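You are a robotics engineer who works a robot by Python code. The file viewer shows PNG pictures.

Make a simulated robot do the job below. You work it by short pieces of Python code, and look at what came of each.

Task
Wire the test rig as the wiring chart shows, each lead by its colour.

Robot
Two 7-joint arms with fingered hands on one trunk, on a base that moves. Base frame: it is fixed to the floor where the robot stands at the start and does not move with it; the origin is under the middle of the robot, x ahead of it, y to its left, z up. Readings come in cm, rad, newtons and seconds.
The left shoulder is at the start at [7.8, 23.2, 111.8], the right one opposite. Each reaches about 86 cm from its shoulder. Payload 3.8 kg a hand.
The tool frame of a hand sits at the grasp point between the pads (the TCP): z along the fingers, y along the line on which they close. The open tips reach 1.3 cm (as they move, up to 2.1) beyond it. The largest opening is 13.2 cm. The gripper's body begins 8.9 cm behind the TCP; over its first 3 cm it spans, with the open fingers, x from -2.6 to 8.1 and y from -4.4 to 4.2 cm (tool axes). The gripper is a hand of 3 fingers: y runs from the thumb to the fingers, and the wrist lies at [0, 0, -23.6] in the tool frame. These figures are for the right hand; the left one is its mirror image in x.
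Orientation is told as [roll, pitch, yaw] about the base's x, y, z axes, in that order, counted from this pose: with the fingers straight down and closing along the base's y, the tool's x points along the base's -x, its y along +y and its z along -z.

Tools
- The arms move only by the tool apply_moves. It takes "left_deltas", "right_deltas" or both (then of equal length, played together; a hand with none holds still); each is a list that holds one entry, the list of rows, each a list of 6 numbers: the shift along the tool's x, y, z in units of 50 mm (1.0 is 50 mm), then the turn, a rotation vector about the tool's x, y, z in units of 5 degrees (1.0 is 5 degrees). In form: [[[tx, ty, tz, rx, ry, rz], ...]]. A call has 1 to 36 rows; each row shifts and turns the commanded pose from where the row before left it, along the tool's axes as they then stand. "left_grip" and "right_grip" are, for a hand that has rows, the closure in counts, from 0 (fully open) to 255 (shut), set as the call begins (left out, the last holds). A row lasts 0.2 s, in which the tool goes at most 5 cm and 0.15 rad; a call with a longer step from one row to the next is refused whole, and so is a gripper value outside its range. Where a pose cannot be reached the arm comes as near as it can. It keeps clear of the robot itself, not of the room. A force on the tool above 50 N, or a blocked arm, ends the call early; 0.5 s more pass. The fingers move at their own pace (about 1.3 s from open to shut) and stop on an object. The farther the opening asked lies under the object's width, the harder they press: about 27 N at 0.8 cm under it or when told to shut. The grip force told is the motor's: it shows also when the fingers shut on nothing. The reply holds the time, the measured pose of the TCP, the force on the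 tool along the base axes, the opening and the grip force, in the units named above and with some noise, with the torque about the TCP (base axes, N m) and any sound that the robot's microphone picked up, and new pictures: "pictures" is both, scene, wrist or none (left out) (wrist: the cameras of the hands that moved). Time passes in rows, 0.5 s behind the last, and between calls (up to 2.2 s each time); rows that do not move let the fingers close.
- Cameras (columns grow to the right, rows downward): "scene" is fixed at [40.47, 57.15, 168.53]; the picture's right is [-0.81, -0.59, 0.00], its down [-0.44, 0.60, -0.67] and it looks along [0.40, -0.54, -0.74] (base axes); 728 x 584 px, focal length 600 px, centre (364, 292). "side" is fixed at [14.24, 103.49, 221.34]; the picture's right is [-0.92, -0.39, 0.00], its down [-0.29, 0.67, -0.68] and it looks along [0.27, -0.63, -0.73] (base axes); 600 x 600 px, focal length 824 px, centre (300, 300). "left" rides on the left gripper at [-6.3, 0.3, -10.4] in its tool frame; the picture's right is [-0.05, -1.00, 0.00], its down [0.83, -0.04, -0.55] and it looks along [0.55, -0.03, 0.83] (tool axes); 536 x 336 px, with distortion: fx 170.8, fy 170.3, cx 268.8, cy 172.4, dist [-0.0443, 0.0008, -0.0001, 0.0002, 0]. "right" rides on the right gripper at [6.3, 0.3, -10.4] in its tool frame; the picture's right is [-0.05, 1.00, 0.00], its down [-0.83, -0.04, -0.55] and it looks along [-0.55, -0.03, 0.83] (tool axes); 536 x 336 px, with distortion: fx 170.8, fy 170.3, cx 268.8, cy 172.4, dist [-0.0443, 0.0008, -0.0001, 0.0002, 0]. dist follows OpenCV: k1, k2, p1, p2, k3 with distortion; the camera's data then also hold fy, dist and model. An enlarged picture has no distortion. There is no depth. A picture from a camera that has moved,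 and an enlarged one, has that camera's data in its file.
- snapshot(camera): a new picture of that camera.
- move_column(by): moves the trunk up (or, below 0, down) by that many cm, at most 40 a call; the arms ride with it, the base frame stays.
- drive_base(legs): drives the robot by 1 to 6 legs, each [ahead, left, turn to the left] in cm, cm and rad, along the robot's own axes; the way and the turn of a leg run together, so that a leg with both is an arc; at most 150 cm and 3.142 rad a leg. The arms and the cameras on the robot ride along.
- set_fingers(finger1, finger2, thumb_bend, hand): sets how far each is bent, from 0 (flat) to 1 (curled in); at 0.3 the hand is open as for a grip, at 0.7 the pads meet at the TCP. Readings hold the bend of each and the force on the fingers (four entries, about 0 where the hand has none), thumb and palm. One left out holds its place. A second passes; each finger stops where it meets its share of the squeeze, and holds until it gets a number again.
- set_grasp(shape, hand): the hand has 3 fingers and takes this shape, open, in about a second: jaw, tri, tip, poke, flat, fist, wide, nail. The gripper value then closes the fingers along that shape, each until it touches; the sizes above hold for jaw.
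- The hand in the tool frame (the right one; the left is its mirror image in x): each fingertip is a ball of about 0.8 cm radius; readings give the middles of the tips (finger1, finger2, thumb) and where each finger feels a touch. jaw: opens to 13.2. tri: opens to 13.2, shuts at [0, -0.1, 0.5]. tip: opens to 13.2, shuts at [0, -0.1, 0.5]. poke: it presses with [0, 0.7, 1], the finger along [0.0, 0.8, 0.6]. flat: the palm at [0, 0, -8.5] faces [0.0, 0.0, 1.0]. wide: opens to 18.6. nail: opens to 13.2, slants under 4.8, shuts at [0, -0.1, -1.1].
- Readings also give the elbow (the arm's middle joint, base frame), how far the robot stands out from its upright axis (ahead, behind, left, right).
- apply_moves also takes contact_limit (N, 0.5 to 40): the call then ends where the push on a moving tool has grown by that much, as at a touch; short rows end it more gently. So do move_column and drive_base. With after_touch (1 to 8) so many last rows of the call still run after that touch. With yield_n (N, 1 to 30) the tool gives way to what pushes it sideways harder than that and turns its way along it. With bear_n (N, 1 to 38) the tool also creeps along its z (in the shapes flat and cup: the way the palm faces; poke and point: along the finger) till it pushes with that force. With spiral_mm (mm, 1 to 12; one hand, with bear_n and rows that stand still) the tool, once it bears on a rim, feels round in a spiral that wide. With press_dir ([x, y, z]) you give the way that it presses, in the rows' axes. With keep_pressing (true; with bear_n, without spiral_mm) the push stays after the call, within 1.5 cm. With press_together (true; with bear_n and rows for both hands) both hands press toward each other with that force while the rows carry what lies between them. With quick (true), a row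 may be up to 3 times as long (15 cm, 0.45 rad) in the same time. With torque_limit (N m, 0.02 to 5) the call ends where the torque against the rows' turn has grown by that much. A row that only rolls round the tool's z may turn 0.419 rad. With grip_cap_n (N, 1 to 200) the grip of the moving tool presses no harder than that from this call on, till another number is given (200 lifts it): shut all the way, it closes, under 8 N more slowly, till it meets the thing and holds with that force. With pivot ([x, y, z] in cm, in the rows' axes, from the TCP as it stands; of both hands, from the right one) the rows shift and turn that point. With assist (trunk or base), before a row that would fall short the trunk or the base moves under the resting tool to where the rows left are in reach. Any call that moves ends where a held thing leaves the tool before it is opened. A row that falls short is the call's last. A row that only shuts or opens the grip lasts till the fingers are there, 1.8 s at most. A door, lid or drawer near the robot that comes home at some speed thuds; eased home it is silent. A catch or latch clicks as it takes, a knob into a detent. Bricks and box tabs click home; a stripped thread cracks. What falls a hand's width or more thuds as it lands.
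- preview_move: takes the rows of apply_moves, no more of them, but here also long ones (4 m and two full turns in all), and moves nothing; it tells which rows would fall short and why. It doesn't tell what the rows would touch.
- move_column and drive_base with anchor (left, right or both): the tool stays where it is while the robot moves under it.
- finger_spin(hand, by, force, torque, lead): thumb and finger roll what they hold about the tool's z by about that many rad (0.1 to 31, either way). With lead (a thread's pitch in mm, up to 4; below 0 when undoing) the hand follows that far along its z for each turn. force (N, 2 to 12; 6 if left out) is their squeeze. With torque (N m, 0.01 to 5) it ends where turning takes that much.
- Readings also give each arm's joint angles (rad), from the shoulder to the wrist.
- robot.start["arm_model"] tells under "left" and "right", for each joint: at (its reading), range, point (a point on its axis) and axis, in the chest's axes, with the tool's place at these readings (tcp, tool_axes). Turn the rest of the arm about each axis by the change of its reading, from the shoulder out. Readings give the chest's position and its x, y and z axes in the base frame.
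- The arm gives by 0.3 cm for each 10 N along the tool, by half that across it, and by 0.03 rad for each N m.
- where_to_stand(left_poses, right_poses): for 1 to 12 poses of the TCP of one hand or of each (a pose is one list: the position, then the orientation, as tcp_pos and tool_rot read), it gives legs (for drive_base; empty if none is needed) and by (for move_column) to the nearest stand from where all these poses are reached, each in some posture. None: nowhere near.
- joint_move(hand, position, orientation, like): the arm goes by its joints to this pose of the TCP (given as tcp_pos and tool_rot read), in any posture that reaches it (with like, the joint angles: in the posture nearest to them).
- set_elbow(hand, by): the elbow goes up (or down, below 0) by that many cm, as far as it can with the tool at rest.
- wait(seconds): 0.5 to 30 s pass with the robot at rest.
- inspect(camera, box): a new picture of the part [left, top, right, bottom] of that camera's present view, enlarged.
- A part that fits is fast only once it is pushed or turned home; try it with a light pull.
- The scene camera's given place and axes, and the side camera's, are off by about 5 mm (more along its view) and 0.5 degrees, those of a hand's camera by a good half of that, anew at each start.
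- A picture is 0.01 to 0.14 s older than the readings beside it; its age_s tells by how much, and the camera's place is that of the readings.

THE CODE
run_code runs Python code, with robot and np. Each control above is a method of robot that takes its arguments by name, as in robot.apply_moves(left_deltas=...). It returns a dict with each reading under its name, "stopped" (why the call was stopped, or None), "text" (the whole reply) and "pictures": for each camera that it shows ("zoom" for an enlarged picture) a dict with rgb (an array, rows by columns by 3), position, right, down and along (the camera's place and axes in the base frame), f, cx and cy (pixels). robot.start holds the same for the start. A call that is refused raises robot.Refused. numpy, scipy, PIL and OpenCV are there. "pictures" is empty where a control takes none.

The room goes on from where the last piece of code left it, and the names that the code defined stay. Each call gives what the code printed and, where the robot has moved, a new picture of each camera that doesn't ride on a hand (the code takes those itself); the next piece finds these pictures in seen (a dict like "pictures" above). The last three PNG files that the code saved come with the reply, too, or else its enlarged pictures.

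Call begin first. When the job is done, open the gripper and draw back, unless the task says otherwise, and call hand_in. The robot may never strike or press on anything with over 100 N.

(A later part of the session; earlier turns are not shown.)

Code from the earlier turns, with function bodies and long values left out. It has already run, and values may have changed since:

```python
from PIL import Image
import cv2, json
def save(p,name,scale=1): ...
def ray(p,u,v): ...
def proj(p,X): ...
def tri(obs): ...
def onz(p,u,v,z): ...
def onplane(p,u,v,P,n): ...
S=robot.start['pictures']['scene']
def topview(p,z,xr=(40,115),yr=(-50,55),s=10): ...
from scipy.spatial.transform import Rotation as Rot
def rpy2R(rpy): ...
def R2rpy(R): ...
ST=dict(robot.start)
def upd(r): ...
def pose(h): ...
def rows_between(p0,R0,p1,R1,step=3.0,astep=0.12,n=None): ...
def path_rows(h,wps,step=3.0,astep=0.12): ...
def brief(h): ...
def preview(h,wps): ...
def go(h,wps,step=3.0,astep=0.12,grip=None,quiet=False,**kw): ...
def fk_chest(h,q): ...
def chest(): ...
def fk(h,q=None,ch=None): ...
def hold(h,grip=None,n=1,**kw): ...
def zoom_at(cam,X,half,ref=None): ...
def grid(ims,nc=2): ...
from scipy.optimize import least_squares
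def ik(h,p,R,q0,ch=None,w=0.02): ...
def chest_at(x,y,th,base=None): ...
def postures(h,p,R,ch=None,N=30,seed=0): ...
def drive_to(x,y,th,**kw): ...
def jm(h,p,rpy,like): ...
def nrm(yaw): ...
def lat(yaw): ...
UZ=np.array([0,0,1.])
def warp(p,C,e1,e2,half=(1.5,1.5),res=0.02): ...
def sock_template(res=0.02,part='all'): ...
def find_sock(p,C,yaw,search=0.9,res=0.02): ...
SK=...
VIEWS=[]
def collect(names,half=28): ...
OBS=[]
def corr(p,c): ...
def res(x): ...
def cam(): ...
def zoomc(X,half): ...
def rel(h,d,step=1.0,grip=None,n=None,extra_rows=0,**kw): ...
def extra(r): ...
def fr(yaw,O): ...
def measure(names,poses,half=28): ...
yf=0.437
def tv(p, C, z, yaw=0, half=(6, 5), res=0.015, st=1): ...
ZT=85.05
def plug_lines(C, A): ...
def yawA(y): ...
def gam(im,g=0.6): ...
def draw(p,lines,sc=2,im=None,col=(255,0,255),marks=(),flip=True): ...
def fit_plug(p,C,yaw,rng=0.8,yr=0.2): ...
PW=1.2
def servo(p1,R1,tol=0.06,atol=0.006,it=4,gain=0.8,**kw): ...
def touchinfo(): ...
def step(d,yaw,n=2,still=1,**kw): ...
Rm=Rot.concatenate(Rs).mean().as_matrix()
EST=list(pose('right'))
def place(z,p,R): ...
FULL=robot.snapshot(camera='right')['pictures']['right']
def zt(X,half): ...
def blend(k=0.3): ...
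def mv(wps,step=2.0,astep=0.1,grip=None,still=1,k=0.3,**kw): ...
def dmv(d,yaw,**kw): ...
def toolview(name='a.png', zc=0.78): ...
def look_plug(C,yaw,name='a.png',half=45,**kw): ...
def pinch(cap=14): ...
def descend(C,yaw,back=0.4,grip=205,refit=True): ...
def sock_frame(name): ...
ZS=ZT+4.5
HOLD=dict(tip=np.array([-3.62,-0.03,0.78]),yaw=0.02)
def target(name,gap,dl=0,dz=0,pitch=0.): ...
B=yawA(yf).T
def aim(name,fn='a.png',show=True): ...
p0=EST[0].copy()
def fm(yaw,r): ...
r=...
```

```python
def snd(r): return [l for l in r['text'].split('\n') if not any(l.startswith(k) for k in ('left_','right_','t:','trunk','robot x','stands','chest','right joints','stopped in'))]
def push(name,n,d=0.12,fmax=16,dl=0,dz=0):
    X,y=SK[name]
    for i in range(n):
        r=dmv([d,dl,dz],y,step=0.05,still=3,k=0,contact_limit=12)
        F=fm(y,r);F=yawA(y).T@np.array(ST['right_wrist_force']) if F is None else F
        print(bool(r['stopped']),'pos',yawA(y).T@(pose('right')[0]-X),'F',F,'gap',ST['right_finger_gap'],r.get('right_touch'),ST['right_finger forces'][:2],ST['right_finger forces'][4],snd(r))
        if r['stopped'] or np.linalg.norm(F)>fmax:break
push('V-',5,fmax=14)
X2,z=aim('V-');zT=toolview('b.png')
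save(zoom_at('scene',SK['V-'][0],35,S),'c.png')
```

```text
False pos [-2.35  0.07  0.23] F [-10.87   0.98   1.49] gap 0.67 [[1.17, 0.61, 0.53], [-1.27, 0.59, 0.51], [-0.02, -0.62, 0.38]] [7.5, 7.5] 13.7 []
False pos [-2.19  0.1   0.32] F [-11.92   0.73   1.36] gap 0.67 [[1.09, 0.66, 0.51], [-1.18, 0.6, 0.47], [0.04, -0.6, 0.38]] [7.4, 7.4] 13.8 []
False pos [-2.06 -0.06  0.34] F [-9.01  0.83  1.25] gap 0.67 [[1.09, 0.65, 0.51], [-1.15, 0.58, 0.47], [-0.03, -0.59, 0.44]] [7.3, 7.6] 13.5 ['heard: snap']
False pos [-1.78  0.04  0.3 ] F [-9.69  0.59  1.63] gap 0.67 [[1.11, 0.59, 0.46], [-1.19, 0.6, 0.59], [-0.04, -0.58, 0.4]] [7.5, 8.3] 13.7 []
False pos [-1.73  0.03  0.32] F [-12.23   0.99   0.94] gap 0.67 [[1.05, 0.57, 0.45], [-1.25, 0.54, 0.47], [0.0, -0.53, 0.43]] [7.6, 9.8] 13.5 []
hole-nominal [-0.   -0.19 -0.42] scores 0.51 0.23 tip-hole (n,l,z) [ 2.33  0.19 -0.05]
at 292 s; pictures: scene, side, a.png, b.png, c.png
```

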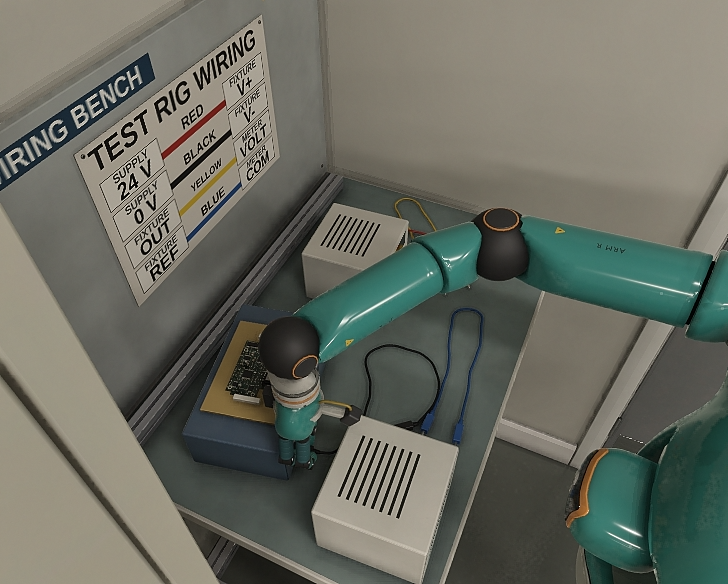

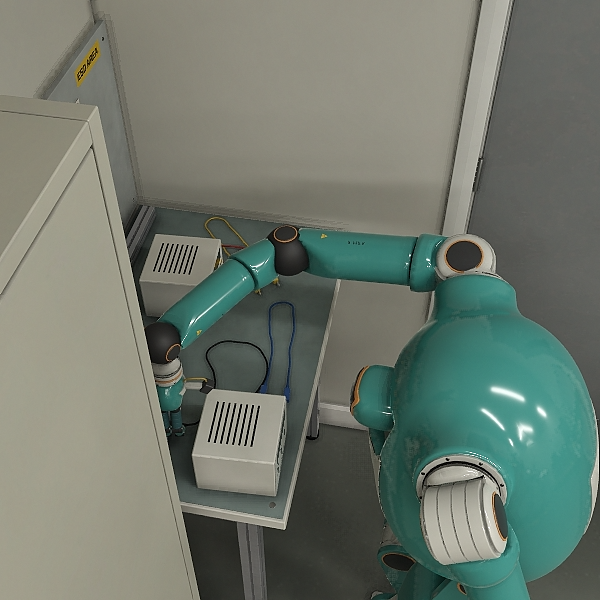

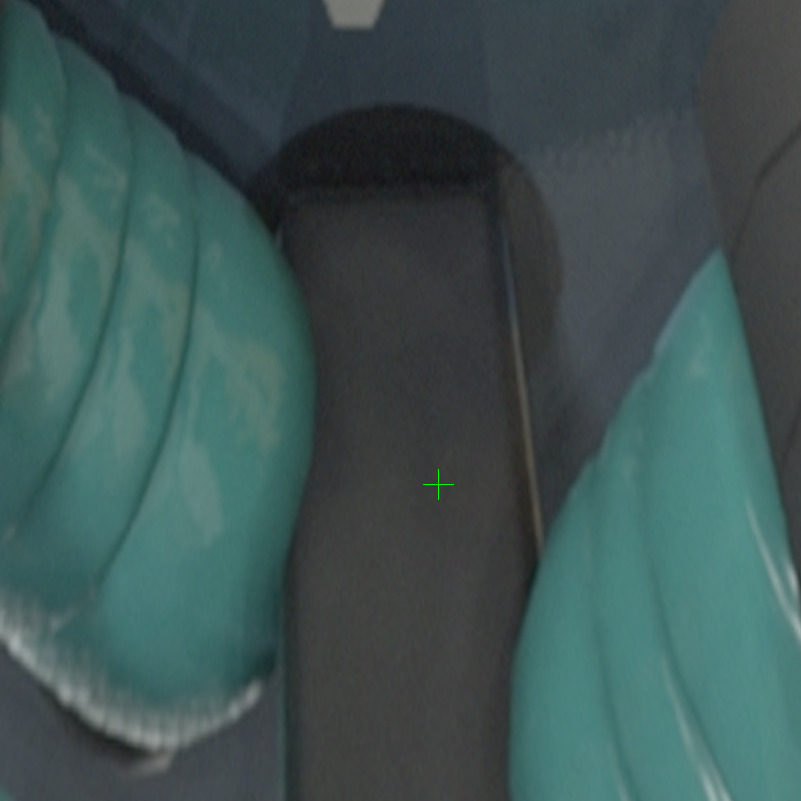

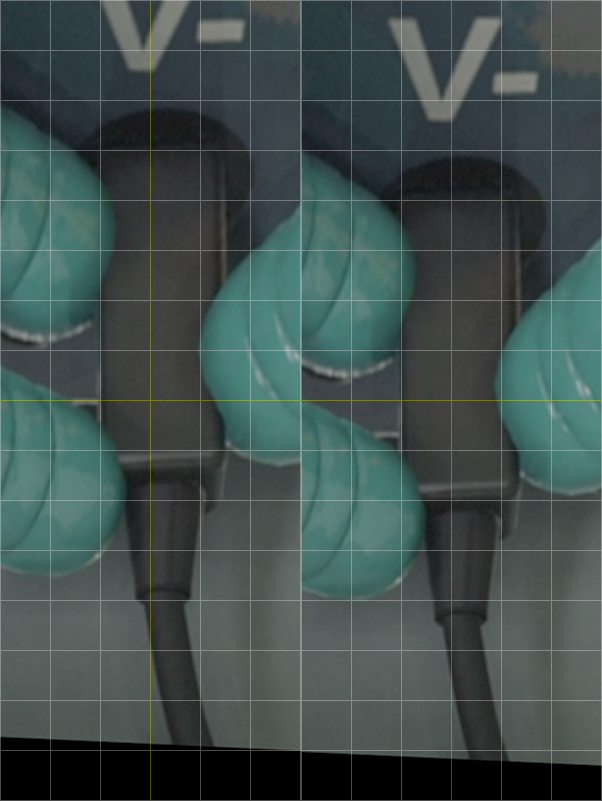

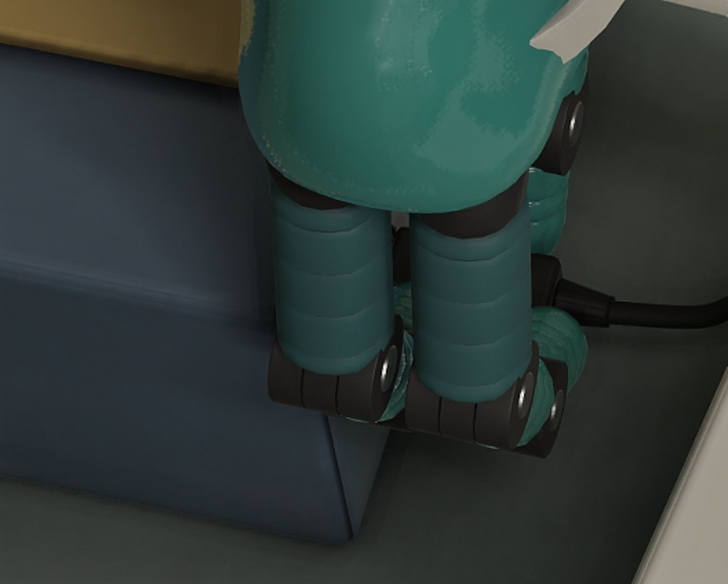

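```python
push('V-',2,d=0.1,fmax=15)
def pulltest(name,fp=2.5,nmax=8):
    X,y=SK[name];out=[]
    for i in range(nmax):
        r=dmv([-0.12,0,0],y,step=0.06,still=3,k=0);F=fm(y,r);out.append((round(float(yawA(y).T[0]@(pose('right')[0]-X)),2),round(float(F[0]),1),snd(r)))
        if F[0]>fp:break
    print(out);return F
F=pulltest('V-')
zT=toolview('b.png')
```

```text
False pos [-1.77  0.07  0.25] F [-13.55   1.02   0.67] gap 0.67 [[1.06, 0.65, 0.46], [-1.2, 0.56, 0.5], [-0.01, -0.62, 0.43]] [7.7, 10.2] 13.6 []
False pos [-1.75  0.08  0.25] F [-15.99   0.15   1.55] gap 0.67 [[1.08, 0.64, 0.46], [-1.22, 0.63, 0.5], [0.05, -0.63, 0.44]] [7.8, 11.0] 13.9 []
[(-1.76, -13.7, []), (-1.77, -11.5, []), (-1.78, -9.0, []), (-1.81, -6.3, []), (-1.81, -4.1, []), (-1.79, -0.9, []), (-1.81, 2.2, []), (-1.91, 4.8, [])]
at 305 s; pictures: scene, side, b.png
```

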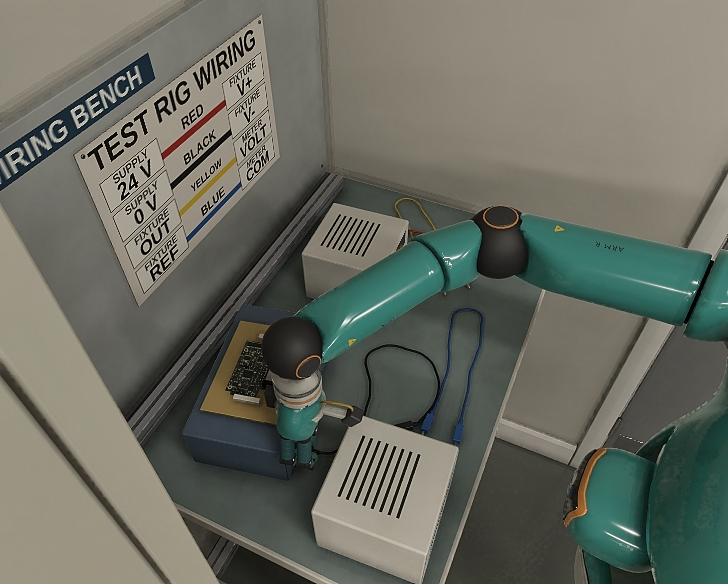

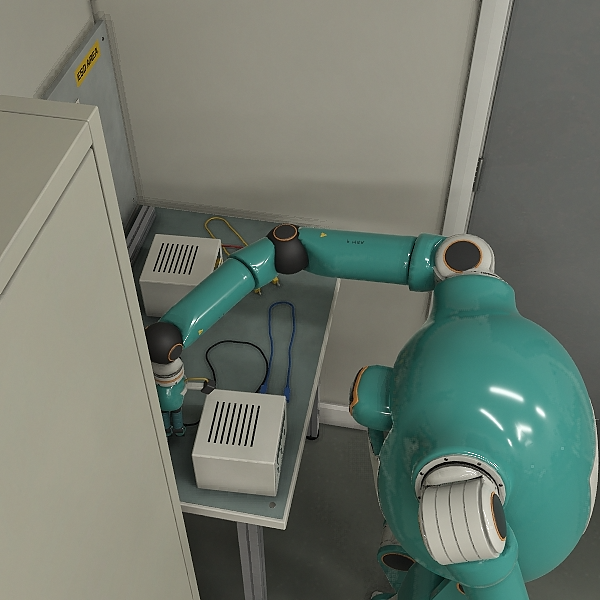

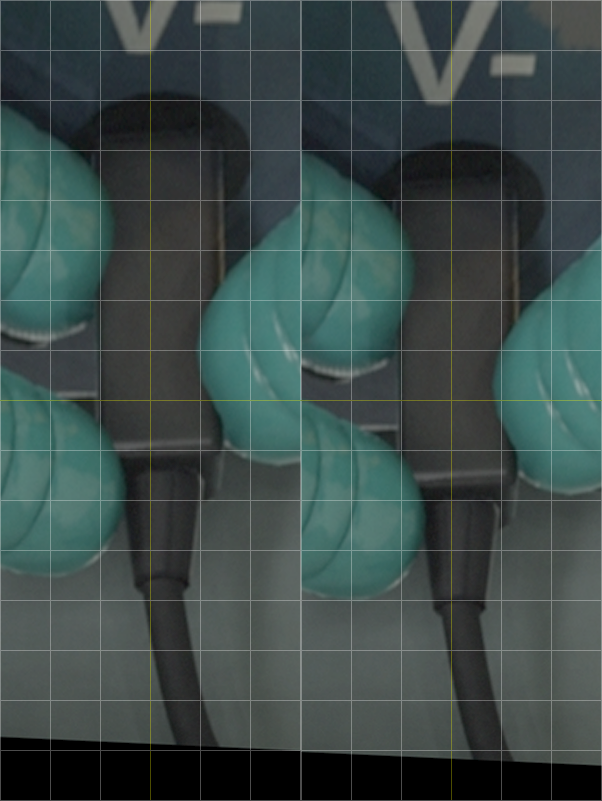

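```python
dmv([0.2,0,0],yf,step=0.1,still=2,k=0);print(ST['right_wrist_force'])
hold('right',208,n=4);upd(robot.wait(seconds=0.7));print(ST['right_finger_gap'],ST['right_wrist_force'],ST['right_finger forces'])
EST[0],EST[1]=pose('right')
dmv([-0.6,0,0.0],yf,step=0.3,still=0);r=dmv([0,0,3],yf,step=0.5,still=1);print(ST['right_wrist_force'])
dmv([0,0,9],yf,step=2)
def seat(name,fn='a.png'):
    # top-down view of a seated plug, camera should be above the panel plane
    X,y=SK[name];z=zt(X-nrm(y)*1.0,26);save(dict(rgb=gam(z['rgb'])[::-1,::-1]),fn,2)
mv([(SK['V-'][0]+nrm(yf)*5.5+[0,0,13],None)],grip=120)
seat('V-')
save(zoom_at('scene',SK['V-'][0]-nrm(yf)*2,30,S),'c.png')
```

```text
[0.0, 0.6, 0.0]
2.37 [-0.3, -0.2, 0.8] [0.0, 0.4, 0.0, 0.0, 0.0, 0.1]
[0.6, -0.4, -0.4]
at 314 s; pictures: scene, side, a.png, c.png
```

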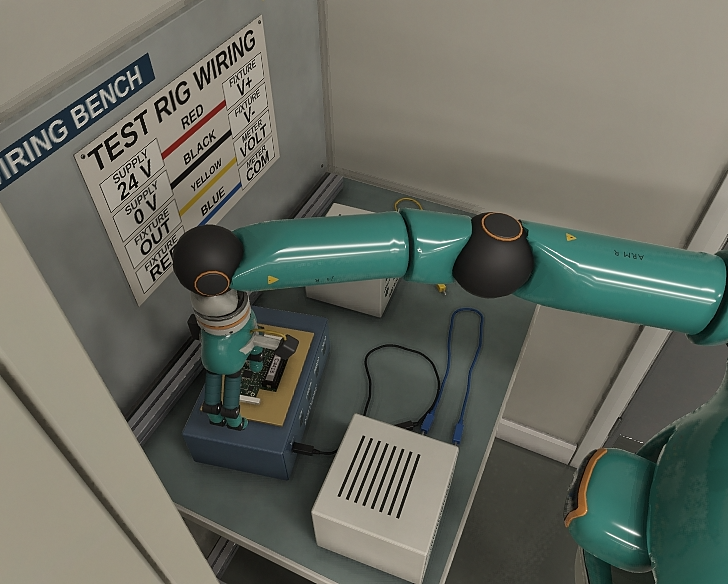

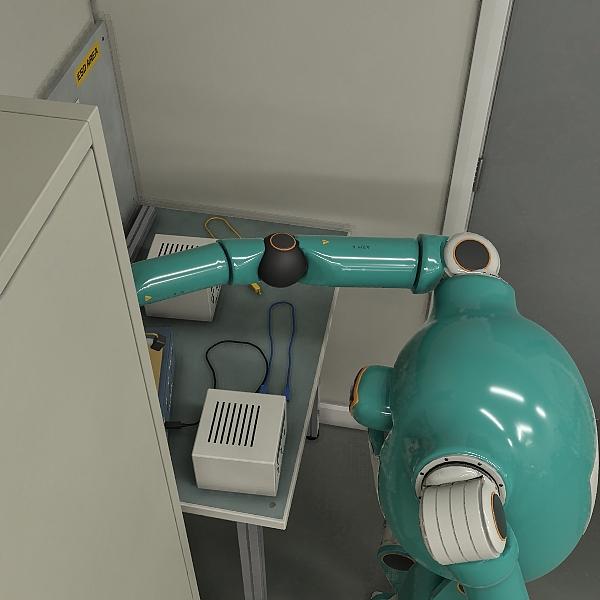

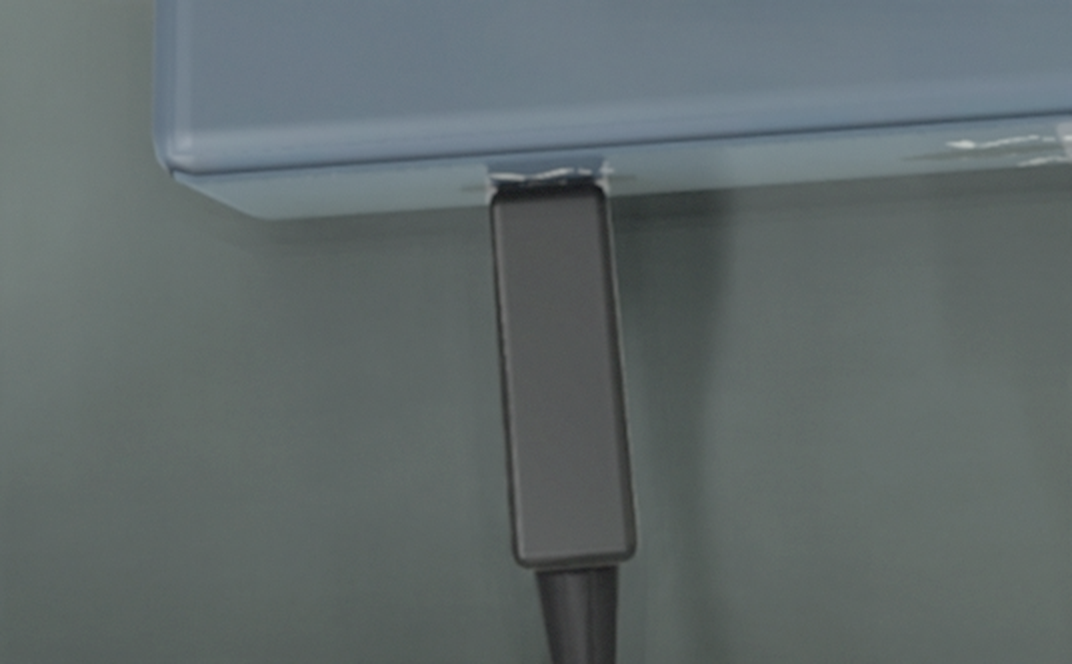

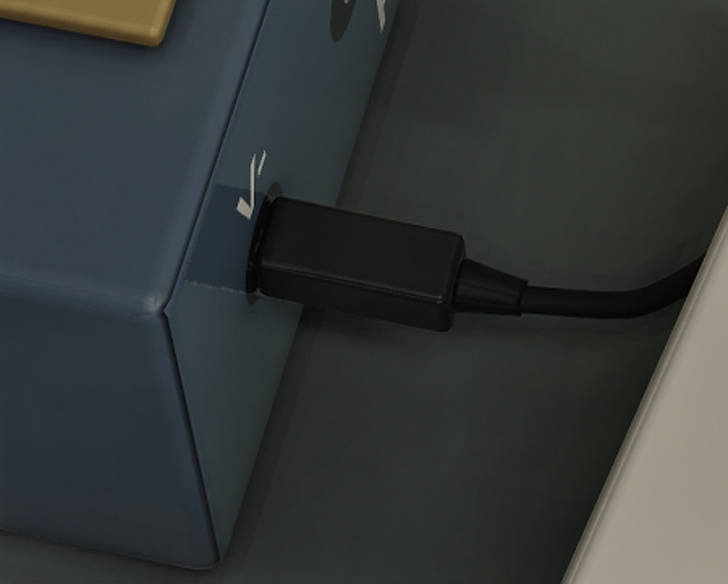

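```python
mv([([68,20,106],None)],step=3)
ch=chest_at(4,21,0.2)
for p_,y_ in [([48.5,21,90],.29),([47,25.5,90],.29),([64.5,15,86.4],1.9),([43,24,97],.29)]:
    print(ik('right',np.array(p_,float),rpy2R([0,0,y_]),ST['right_joint angles'],ch,w=0.1)[:2])
drive_to(4,21,0.2);EST[0],EST[1]=pose('right');print(brief('right'))
ys=0.29
Fc=np.array([51.0,27.0,ZS])
SK['24V']=(Fc,ys);SK['0V']=(Fc-4.5*lat(ys),ys);SK['5V']=(Fc+4.5*lat(ys),ys)
mv([([47,22,104],rpy2R([0,0,ys]))],grip=0)
P=place(robot.snapshot(camera='right')['pictures']['right'],*EST)
Image.fromarray(gam(warp(zt(Fc,70),Fc,-lat(ys),-UZ,(9,7),0.02))).save('a.png')
```

```text
(array([ 1.48,  0.81, -1.26,  1.82, -1.67,  1.51,  2.8 ]), np.float64(0.0004336559715671441))
(array([ 1.52,  0.69, -1.27,  1.76, -1.68,  1.52,  2.87]), np.float64(0.00042226567670272674))
(array([ 1.48,  0.75, -1.31,  1.16, -1.62,  1.42,  0.59]), np.float64(0.0019482600021981655))
(array([ 1.7 ,  0.8 , -1.3 ,  1.95, -1.49,  1.52,  3.  ]), np.float64(0.0033778417629080856))
drive None [4.27, 20.74, 0.209] 
right p=[ 52.46  21.59 105.86] rpy=[0.003, -0.005, 0.418] F=[-0.2, 0.6, 0.5] T=[-0.02, 0.01, -0.02] gap=6.95 gf=0.0 elbow=[44.17, -6.64, 123.95] q=[1.74, 0.84, -1.13, 1.64, -1.42, 1.74, 2.55]
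at 319 s; pictures: scene, side, a.png
```

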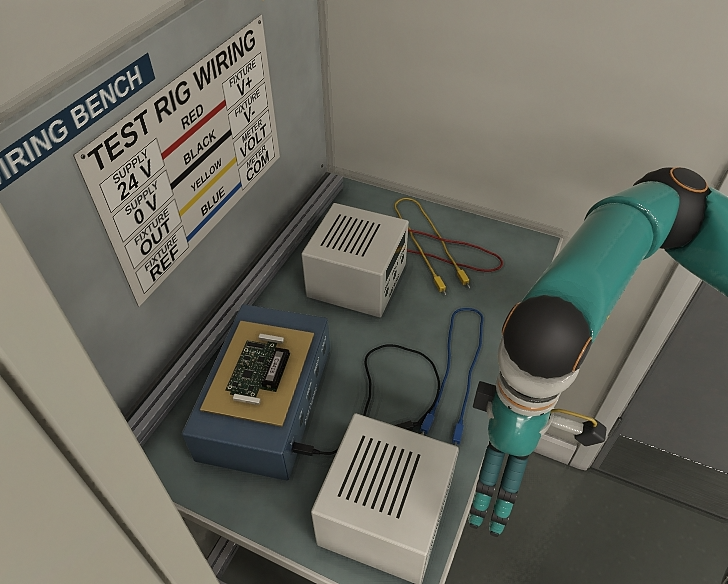

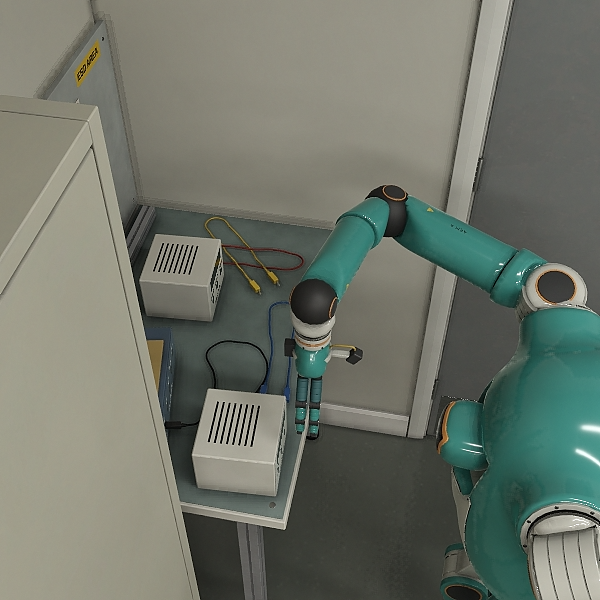

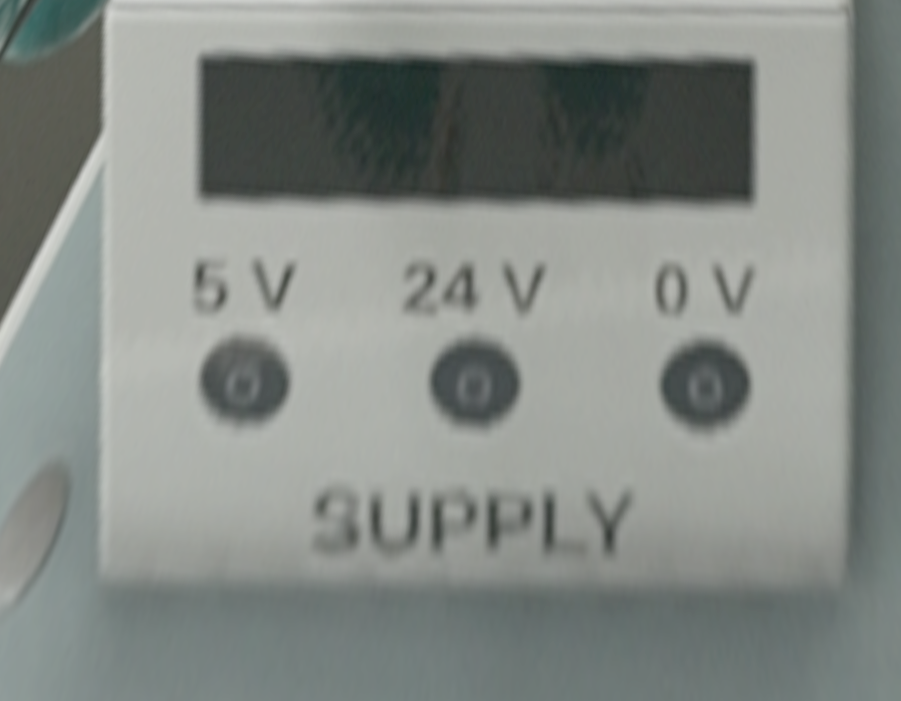

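```python
TN=np.array([6.3,0.31,-10.4]);ZS=ZT+4.02
def cam_from(i,z,c):
    (p,R),P,out=VIEWS[i]
    pos=0.5*(P['position']+p+R@TN);A0=np.stack([P['right'],P['down'],P['along']],1);U,_,Vt=np.linalg.svd(A0+R@Rm);A=U@Vt
    q=dict(z);q['position']=pos+R@c[:3];Bq=A@Rot.from_rotvec(c[3:6]).as_matrix();q['right'],q['down'],q['along']=Bq[:,0],Bq[:,1],Bq[:,2];return q
def socks(x):
    o={}
    for k,n in enumerate(['OUT','REF','AUX','V+']):o[n]=np.array([x[0],x[1],ZS])+lat(x[2])*4.5*k
    for k,n in enumerate(['COM','VOLT','AMP']):o[n]=np.array([x[3],x[4],ZS])+lat(x[5])*4.5*k
    return o
def res(x):
    c=x[:6];Xs=socks(x[6:12]);dv=x[12:].reshape(-1,3);o=[]
    for i,n,z,uv in OBS:
        q=cam_from(i,z,c);q['position']=q['position']+dv[i];d=np.linalg.norm(Xs[n]-q['position'])
        o+=list((proj(q,Xs[n])-uv)/q['f']*d/0.02)
    return np.r_[o,c[:3]/0.3,c[3:]/0.006,dv.ravel()/0.06]
x0=np.r_[np.zeros(6),77.1,12.1,.407,82.9,-11.6,.29,np.zeros(3*len(VIEWS))]
s=least_squares(res,x0,loss='soft_l1');print(s.x[:3],np.degrees(s.x[3:6]),np.round(s.x[6:12],3),np.sqrt(np.mean(s.fun[:2*len(OBS)]**2))*0.02,np.std(s.x[12:]))
print(np.round(np.sqrt(np.diag(np.linalg.inv(s.jac.T@s.jac)))[:12],4).tolist())
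```

```text
[-0.03  0.26  0.23] [ 0.13  0.28 -0.09] [ 77.2   12.05   0.41  82.87 -11.57   0.29] 0.008319490263605686 0.04882542081584429
[0.0612, 0.0633, 0.0284, 0.0009, 0.0011, 0.0012, 0.0617, 0.0638, 0.0019, 0.0621, 0.0653, 0.002]
at 319 s; pictures: none, as the robot has not moved
```

```python
TC=TN+s.x[:3];RC=Rm@Rot.from_rotvec(s.x[3:6]).as_matrix()
SKI=socks(s.x[6:12])
ym=float(s.x[11])
for n in ('COM','VOLT','AMP'): SK[n]=(SKI[n],ym)
def locate(names,poses,half=28,search=0.9):
    # names ordered right to left, 4.5 apart
    pts={n:[] for n in names};th=[]
    for ps in poses:
        if ps is not None: mv([(ps[0],rpy2R(ps[1]))],step=2.5,still=2)
        row=[]
        for n in names:
            X,y=sock_frame(n);u,v=proj(place(FULL,*EST),X);w=np.zeros((151,151,3),np.uint8)
            if 45<u<490 and 28<v<308:
                z=zt(X,half);X2,s1,s2,_,w=find_sock(z,X,y,search=search);w=w.copy();cv2.putText(w,f'{n} {s1:.2f} {s2:.2f}',(0,10),0,.35,(255,255,0),1);cv2.drawMarker(w,(75,75),(255,0,0),0,8)
                if s2>0.86 and s1>0.45: pts[n].append(onz(z,*proj(z,X2),ZS))
            row.append(w)
        th.append(np.hstack(row[::-1]))
    Image.fromarray(np.vstack(th)).save('m.png')
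    ks=[k for k,n in enumerate(names) for _ in pts[n]];Xs=np.array([X for n in names for X in pts[n]])
    f=lambda x:(np.array([[x[0],x[1]]])+np.outer(ks,lat(x[2])[:2])*4.5-Xs[:,:2]).ravel()
    r=least_squares(f,[*Xs[0,:2],SK[names[0]][1]],loss='soft_l1',f_scale=0.1)
    print('fit',np.round(r.x,3).tolist(),'rms',round(float(np.sqrt(np.mean(r.fun**2))),3),len(ks))
    for k,n in enumerate(names): SK[n]=(np.array([r.x[0],r.x[1],ZS])+lat(r.x[2])*4.5*k,float(r.x[2]));print(n,SK[n][0])
SK['24V']=(Fc-0.5*lat(ys)+0.05*nrm(ys),ys);SK['0V']=(SK['24V'][0]-4.5*lat(ys),ys);SK['5V']=(SK['24V'][0]+4.5*lat(ys),ys)
locate(['0V','24V','5V'],[([45.5,23,96],[0,0,0.35]),([45,23.5,93],[0,0,0.35]),([46,21,94],[0,0,0.55])])
SUP0={n:SK[n] for n in ('0V','24V','5V')}
mv([([45,20,103],None),([60,13,103],rpy2R([0,0,1.5])),([64.5,14,96],rpy2R([0,0,1.9]))],step=2.5,grip=150,still=2)
z=zt([64,15,85.6],60);Image.fromarray(tv(z,[64,15],ZT+PW,0,(7,6),0.015)).save('a.png')
```

```text
fit [52.172, 22.146, 0.282] rms 0.07 9
0V [52.17 22.15 89.07]
24V [50.92 26.47 89.07]
5V [49.67 30.79 89.07]
at 326 s; pictures: scene, side, m.png, a.png
```

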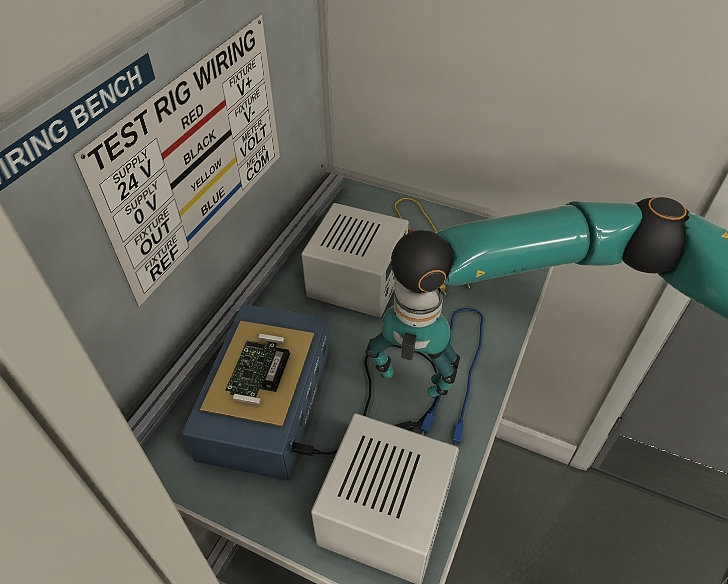

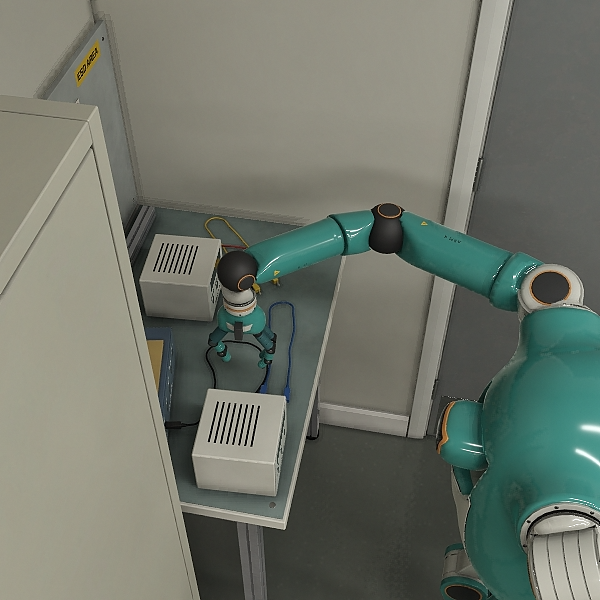

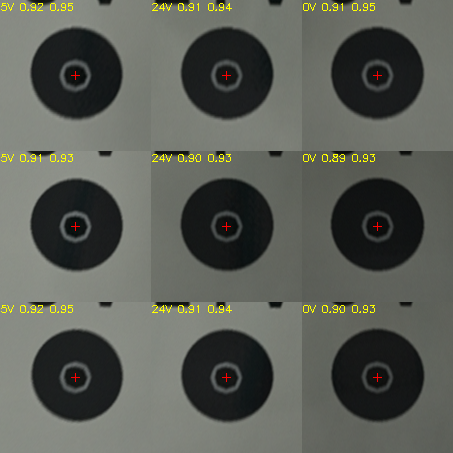

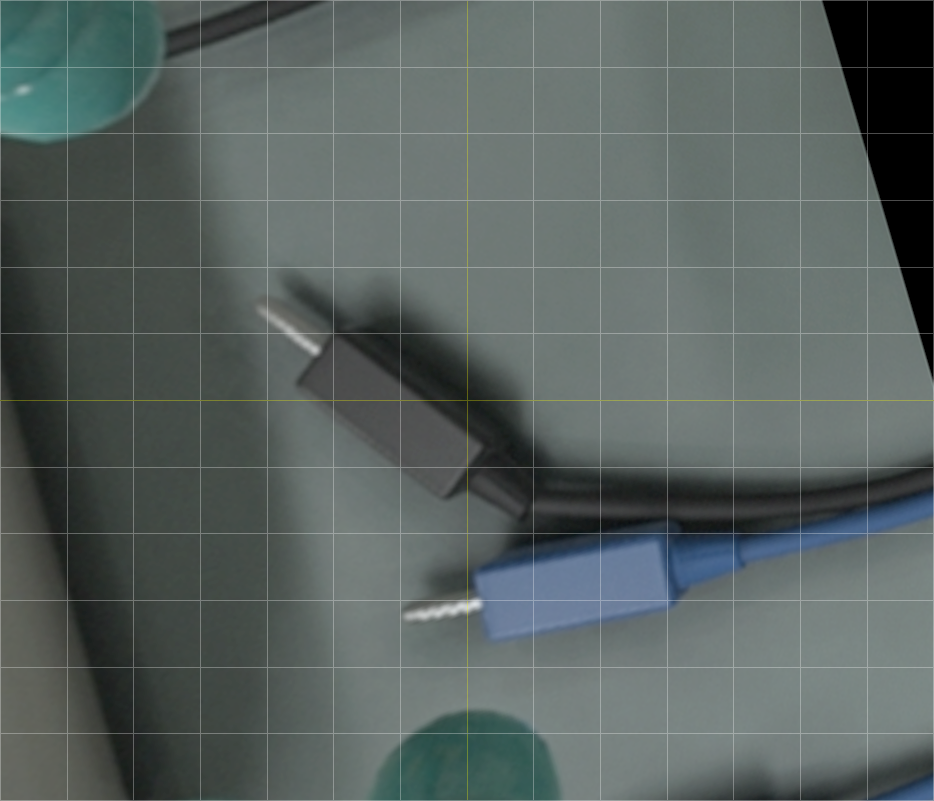

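```python
PW=1.16;PL=2.9;PIN=1.55
Cb=np.array([63.85,16.1,85.63]);yb=0.92
T=Cb-nrm(yb)*0.3-lat(yb)*0.1
mv([([T[0]+0.5,T[1]-1,97],rpy2R([0,0,yb]))],grip=212,still=3)
r=mv([([T[0]+0.5,T[1]-1,91],None),([T[0],T[1],88.5],None)],step=0.5,contact_limit=3,still=2);print(r['stopped'])
Cb,yb=look_plug(Cb,yb,rng=0.4,yr=0.15,half=60)
save(place(robot.snapshot(camera='right')['pictures']['right'],*EST),'b.png',2)
save(zoom_at('scene',Cb,45,S),'c.png')
```

```text
None
plug [63.58 15.93 85.63] 0.927 score 14.8 in tool [0.02 0.24 2.83]
at 333 s; pictures: scene, side, a.png, b.png, c.png
```

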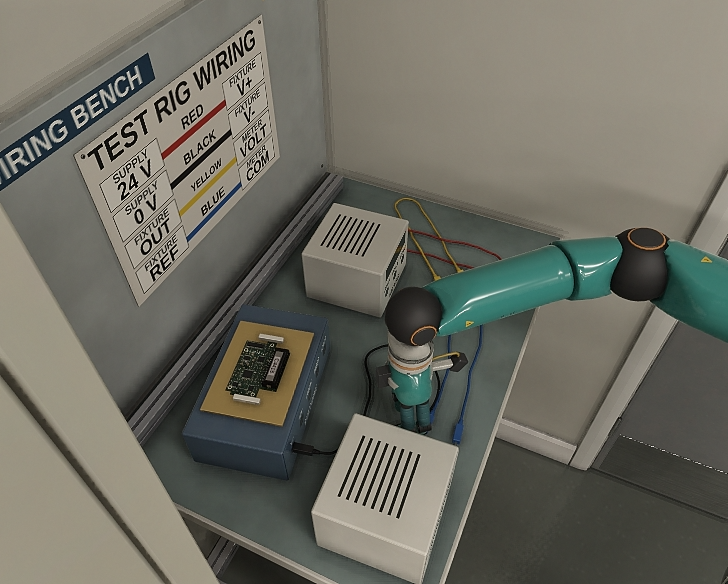

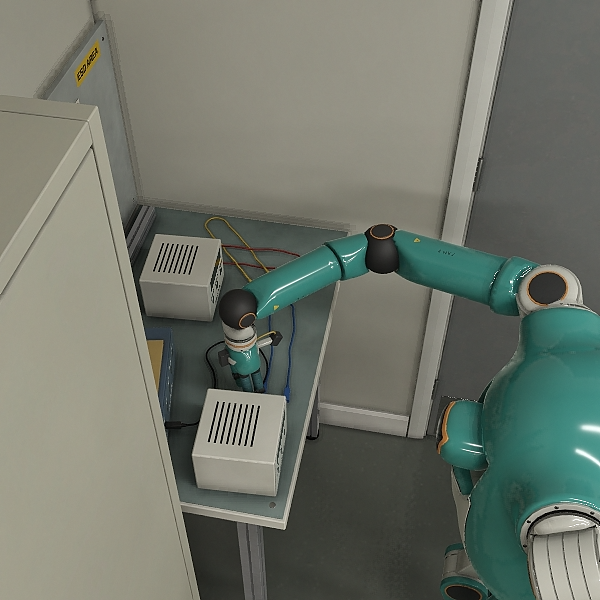

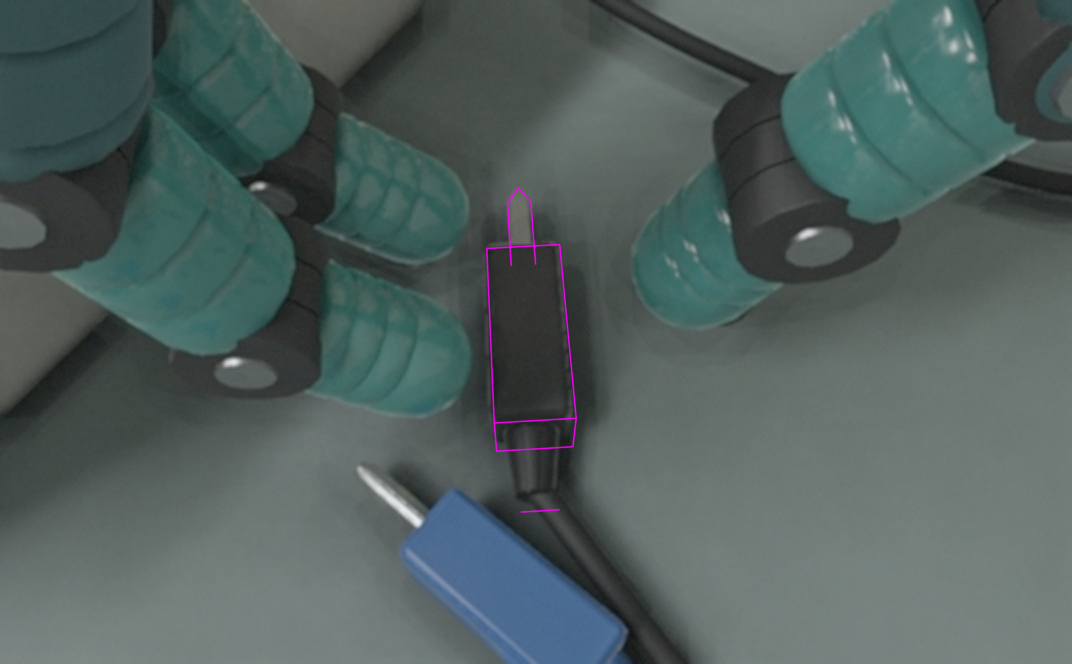

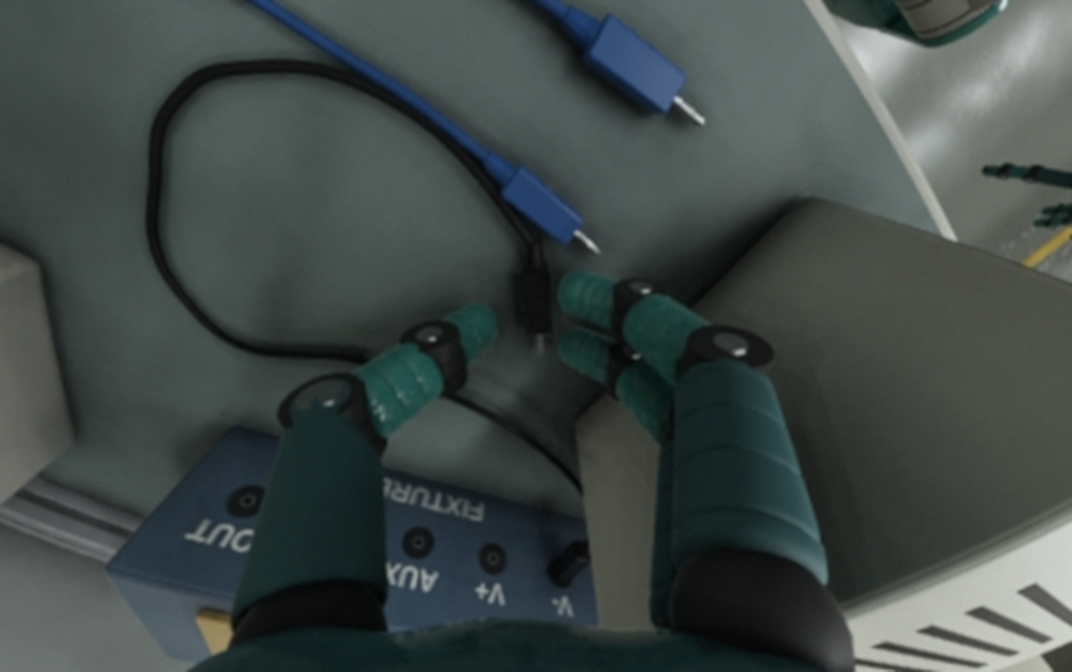

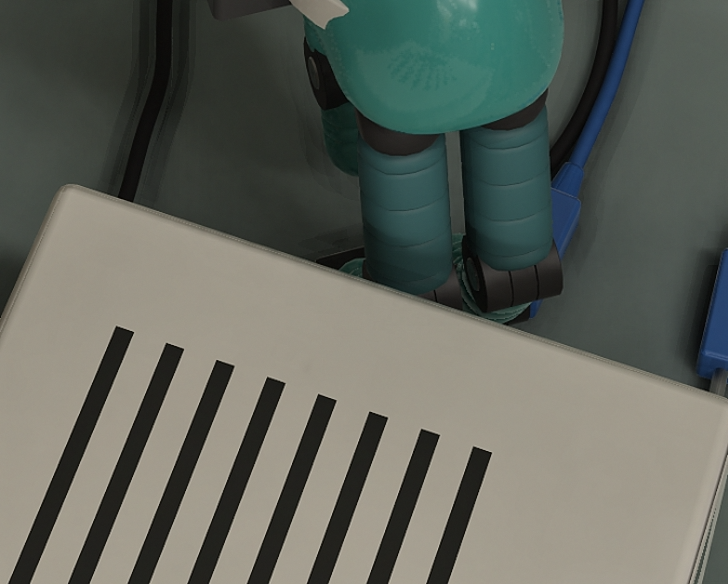

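```python
def descend(C,yaw,back=0.25,grip=208,refit=True,side=0.0):
    R=rpy2R([0,0,yaw]);T=C-nrm(yaw)*back+lat(yaw)*side
    mv([([T[0],T[1],max(EST[0][2],88.3)],R),([T[0],T[1],87.8],R)],step=1.0,astep=0.08,grip=grip,still=2)
    if refit:
        C,yaw=look_plug(C,yaw,rng=0.16,yr=0.05)
        R=rpy2R([0,0,yaw]);T=C-nrm(yaw)*back+lat(yaw)*side
    mv([([T[0],T[1],87.6],R)],step=0.5,still=2,k=0)
    p0=EST[0].copy()
    r=dmv([0,0,-1.6],yaw,step=0.08,still=0,contact_limit=2.0);EST[0][:2]=p0[:2];print('touch',bool(r['stopped']),EST[0],r.get('right_touch'))
    return C,yaw
Cb,yb=descend(Cb,yb,back=0.22,grip=212,side=-0.18)
Cb2,yb2=look_plug(Cb,yb,rng=0.16,yr=0.05,name='b.png')
```

```text
plug [63.55 16.06 85.63] 0.9 score 15.0 in tool [-0.29  0.27  2.17]
touch True [63.56 15.77 86.47] [None, [-1.17, 1.83, 1.56], None]
plug [63.56 15.97 85.63] 0.91 score 14.7 in tool [-0.16  0.12  0.84]
at 340 s; pictures: scene, side, a.png, b.png
```

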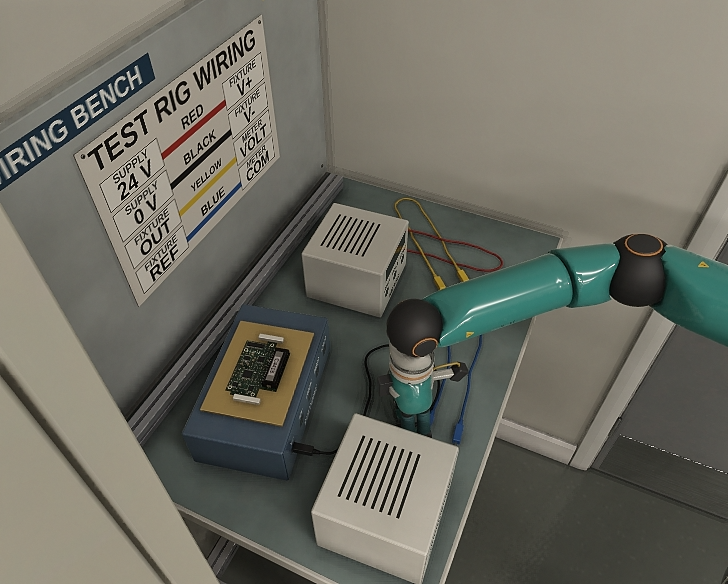

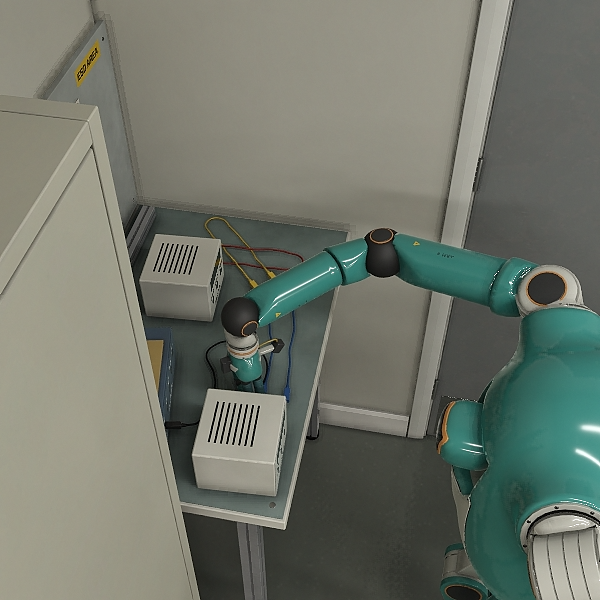

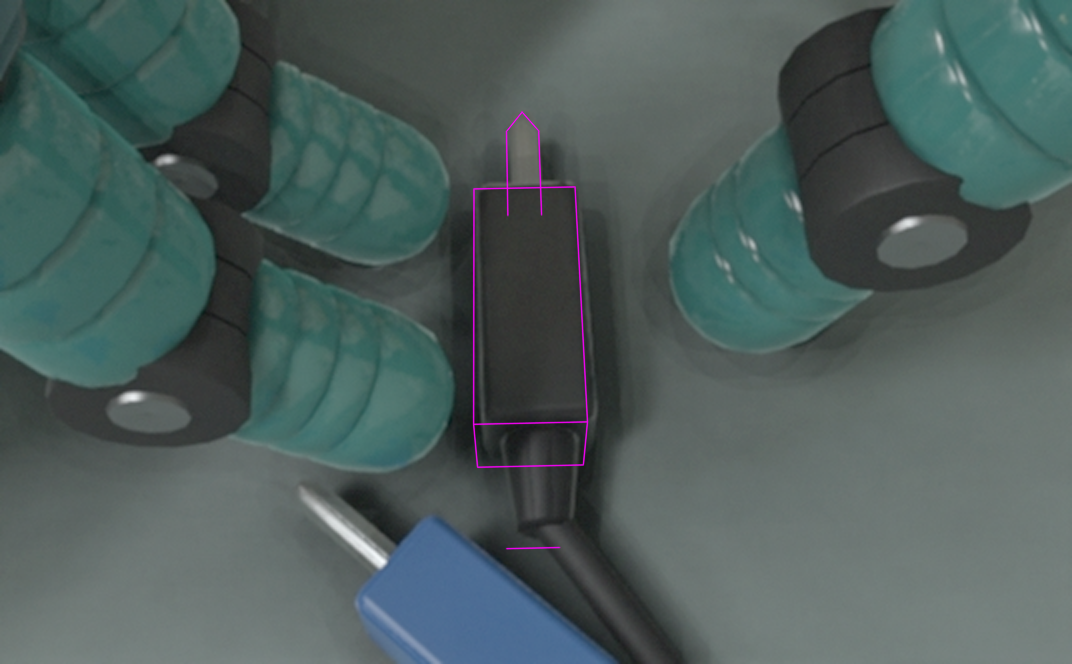

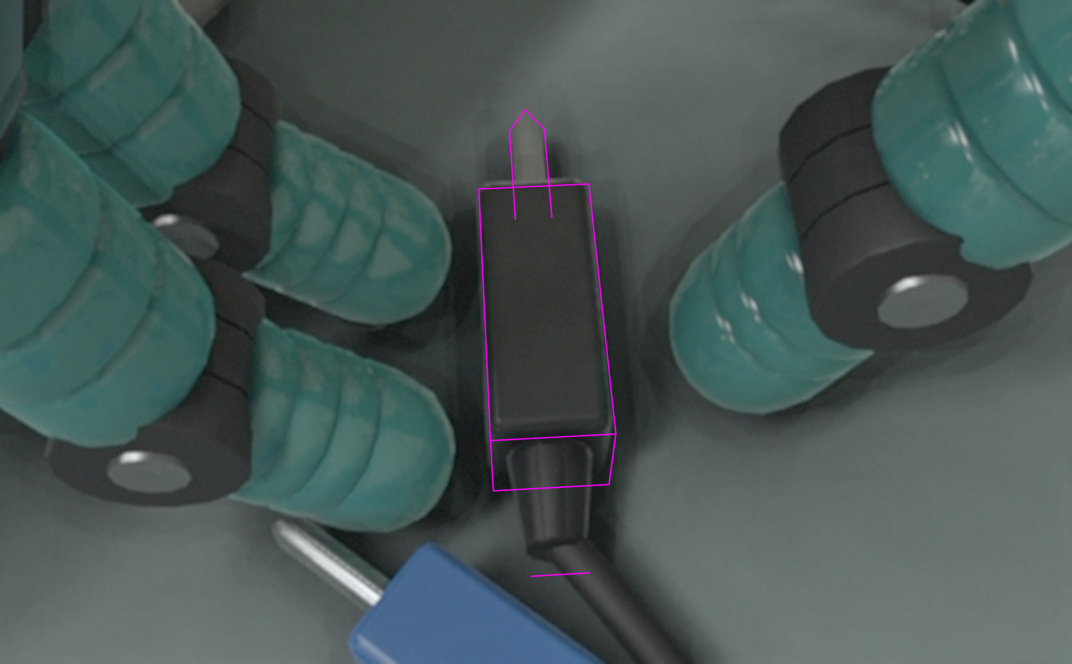

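```python
PL=2.8;PIN=1.55;PW=1.14
pinch(14)
dmv([0,0,3],yb,step=0.5,still=2);print(touchinfo())
zT=toolview('b.png',zc=0.82)
```

```text
[[[1.11, 0.66, 0.73], [-1.12, 0.66, 0.46], [-0.04, -0.5, 0.44]], [8.6, 7.1, 0.0, 0.1, 14.2, 0.0], [[1.19, 1.13, 0.52], [-1.24, 1.25, 0.52], [-0.02, -1.27, 0.4]]] 0.75 z 86.45
[[[1.07, 0.73, 0.52], [-1.16, 0.56, 0.57], [0.04, -0.44, 0.39]], [7.2, 6.7, 0.0, 0.0, 14.0, 0.0], [[1.19, 1.13, 0.52], [-1.24, 1.25, 0.52], [-0.02, -1.27, 0.4]]]
at 344 s; pictures: scene, side, b.png
```

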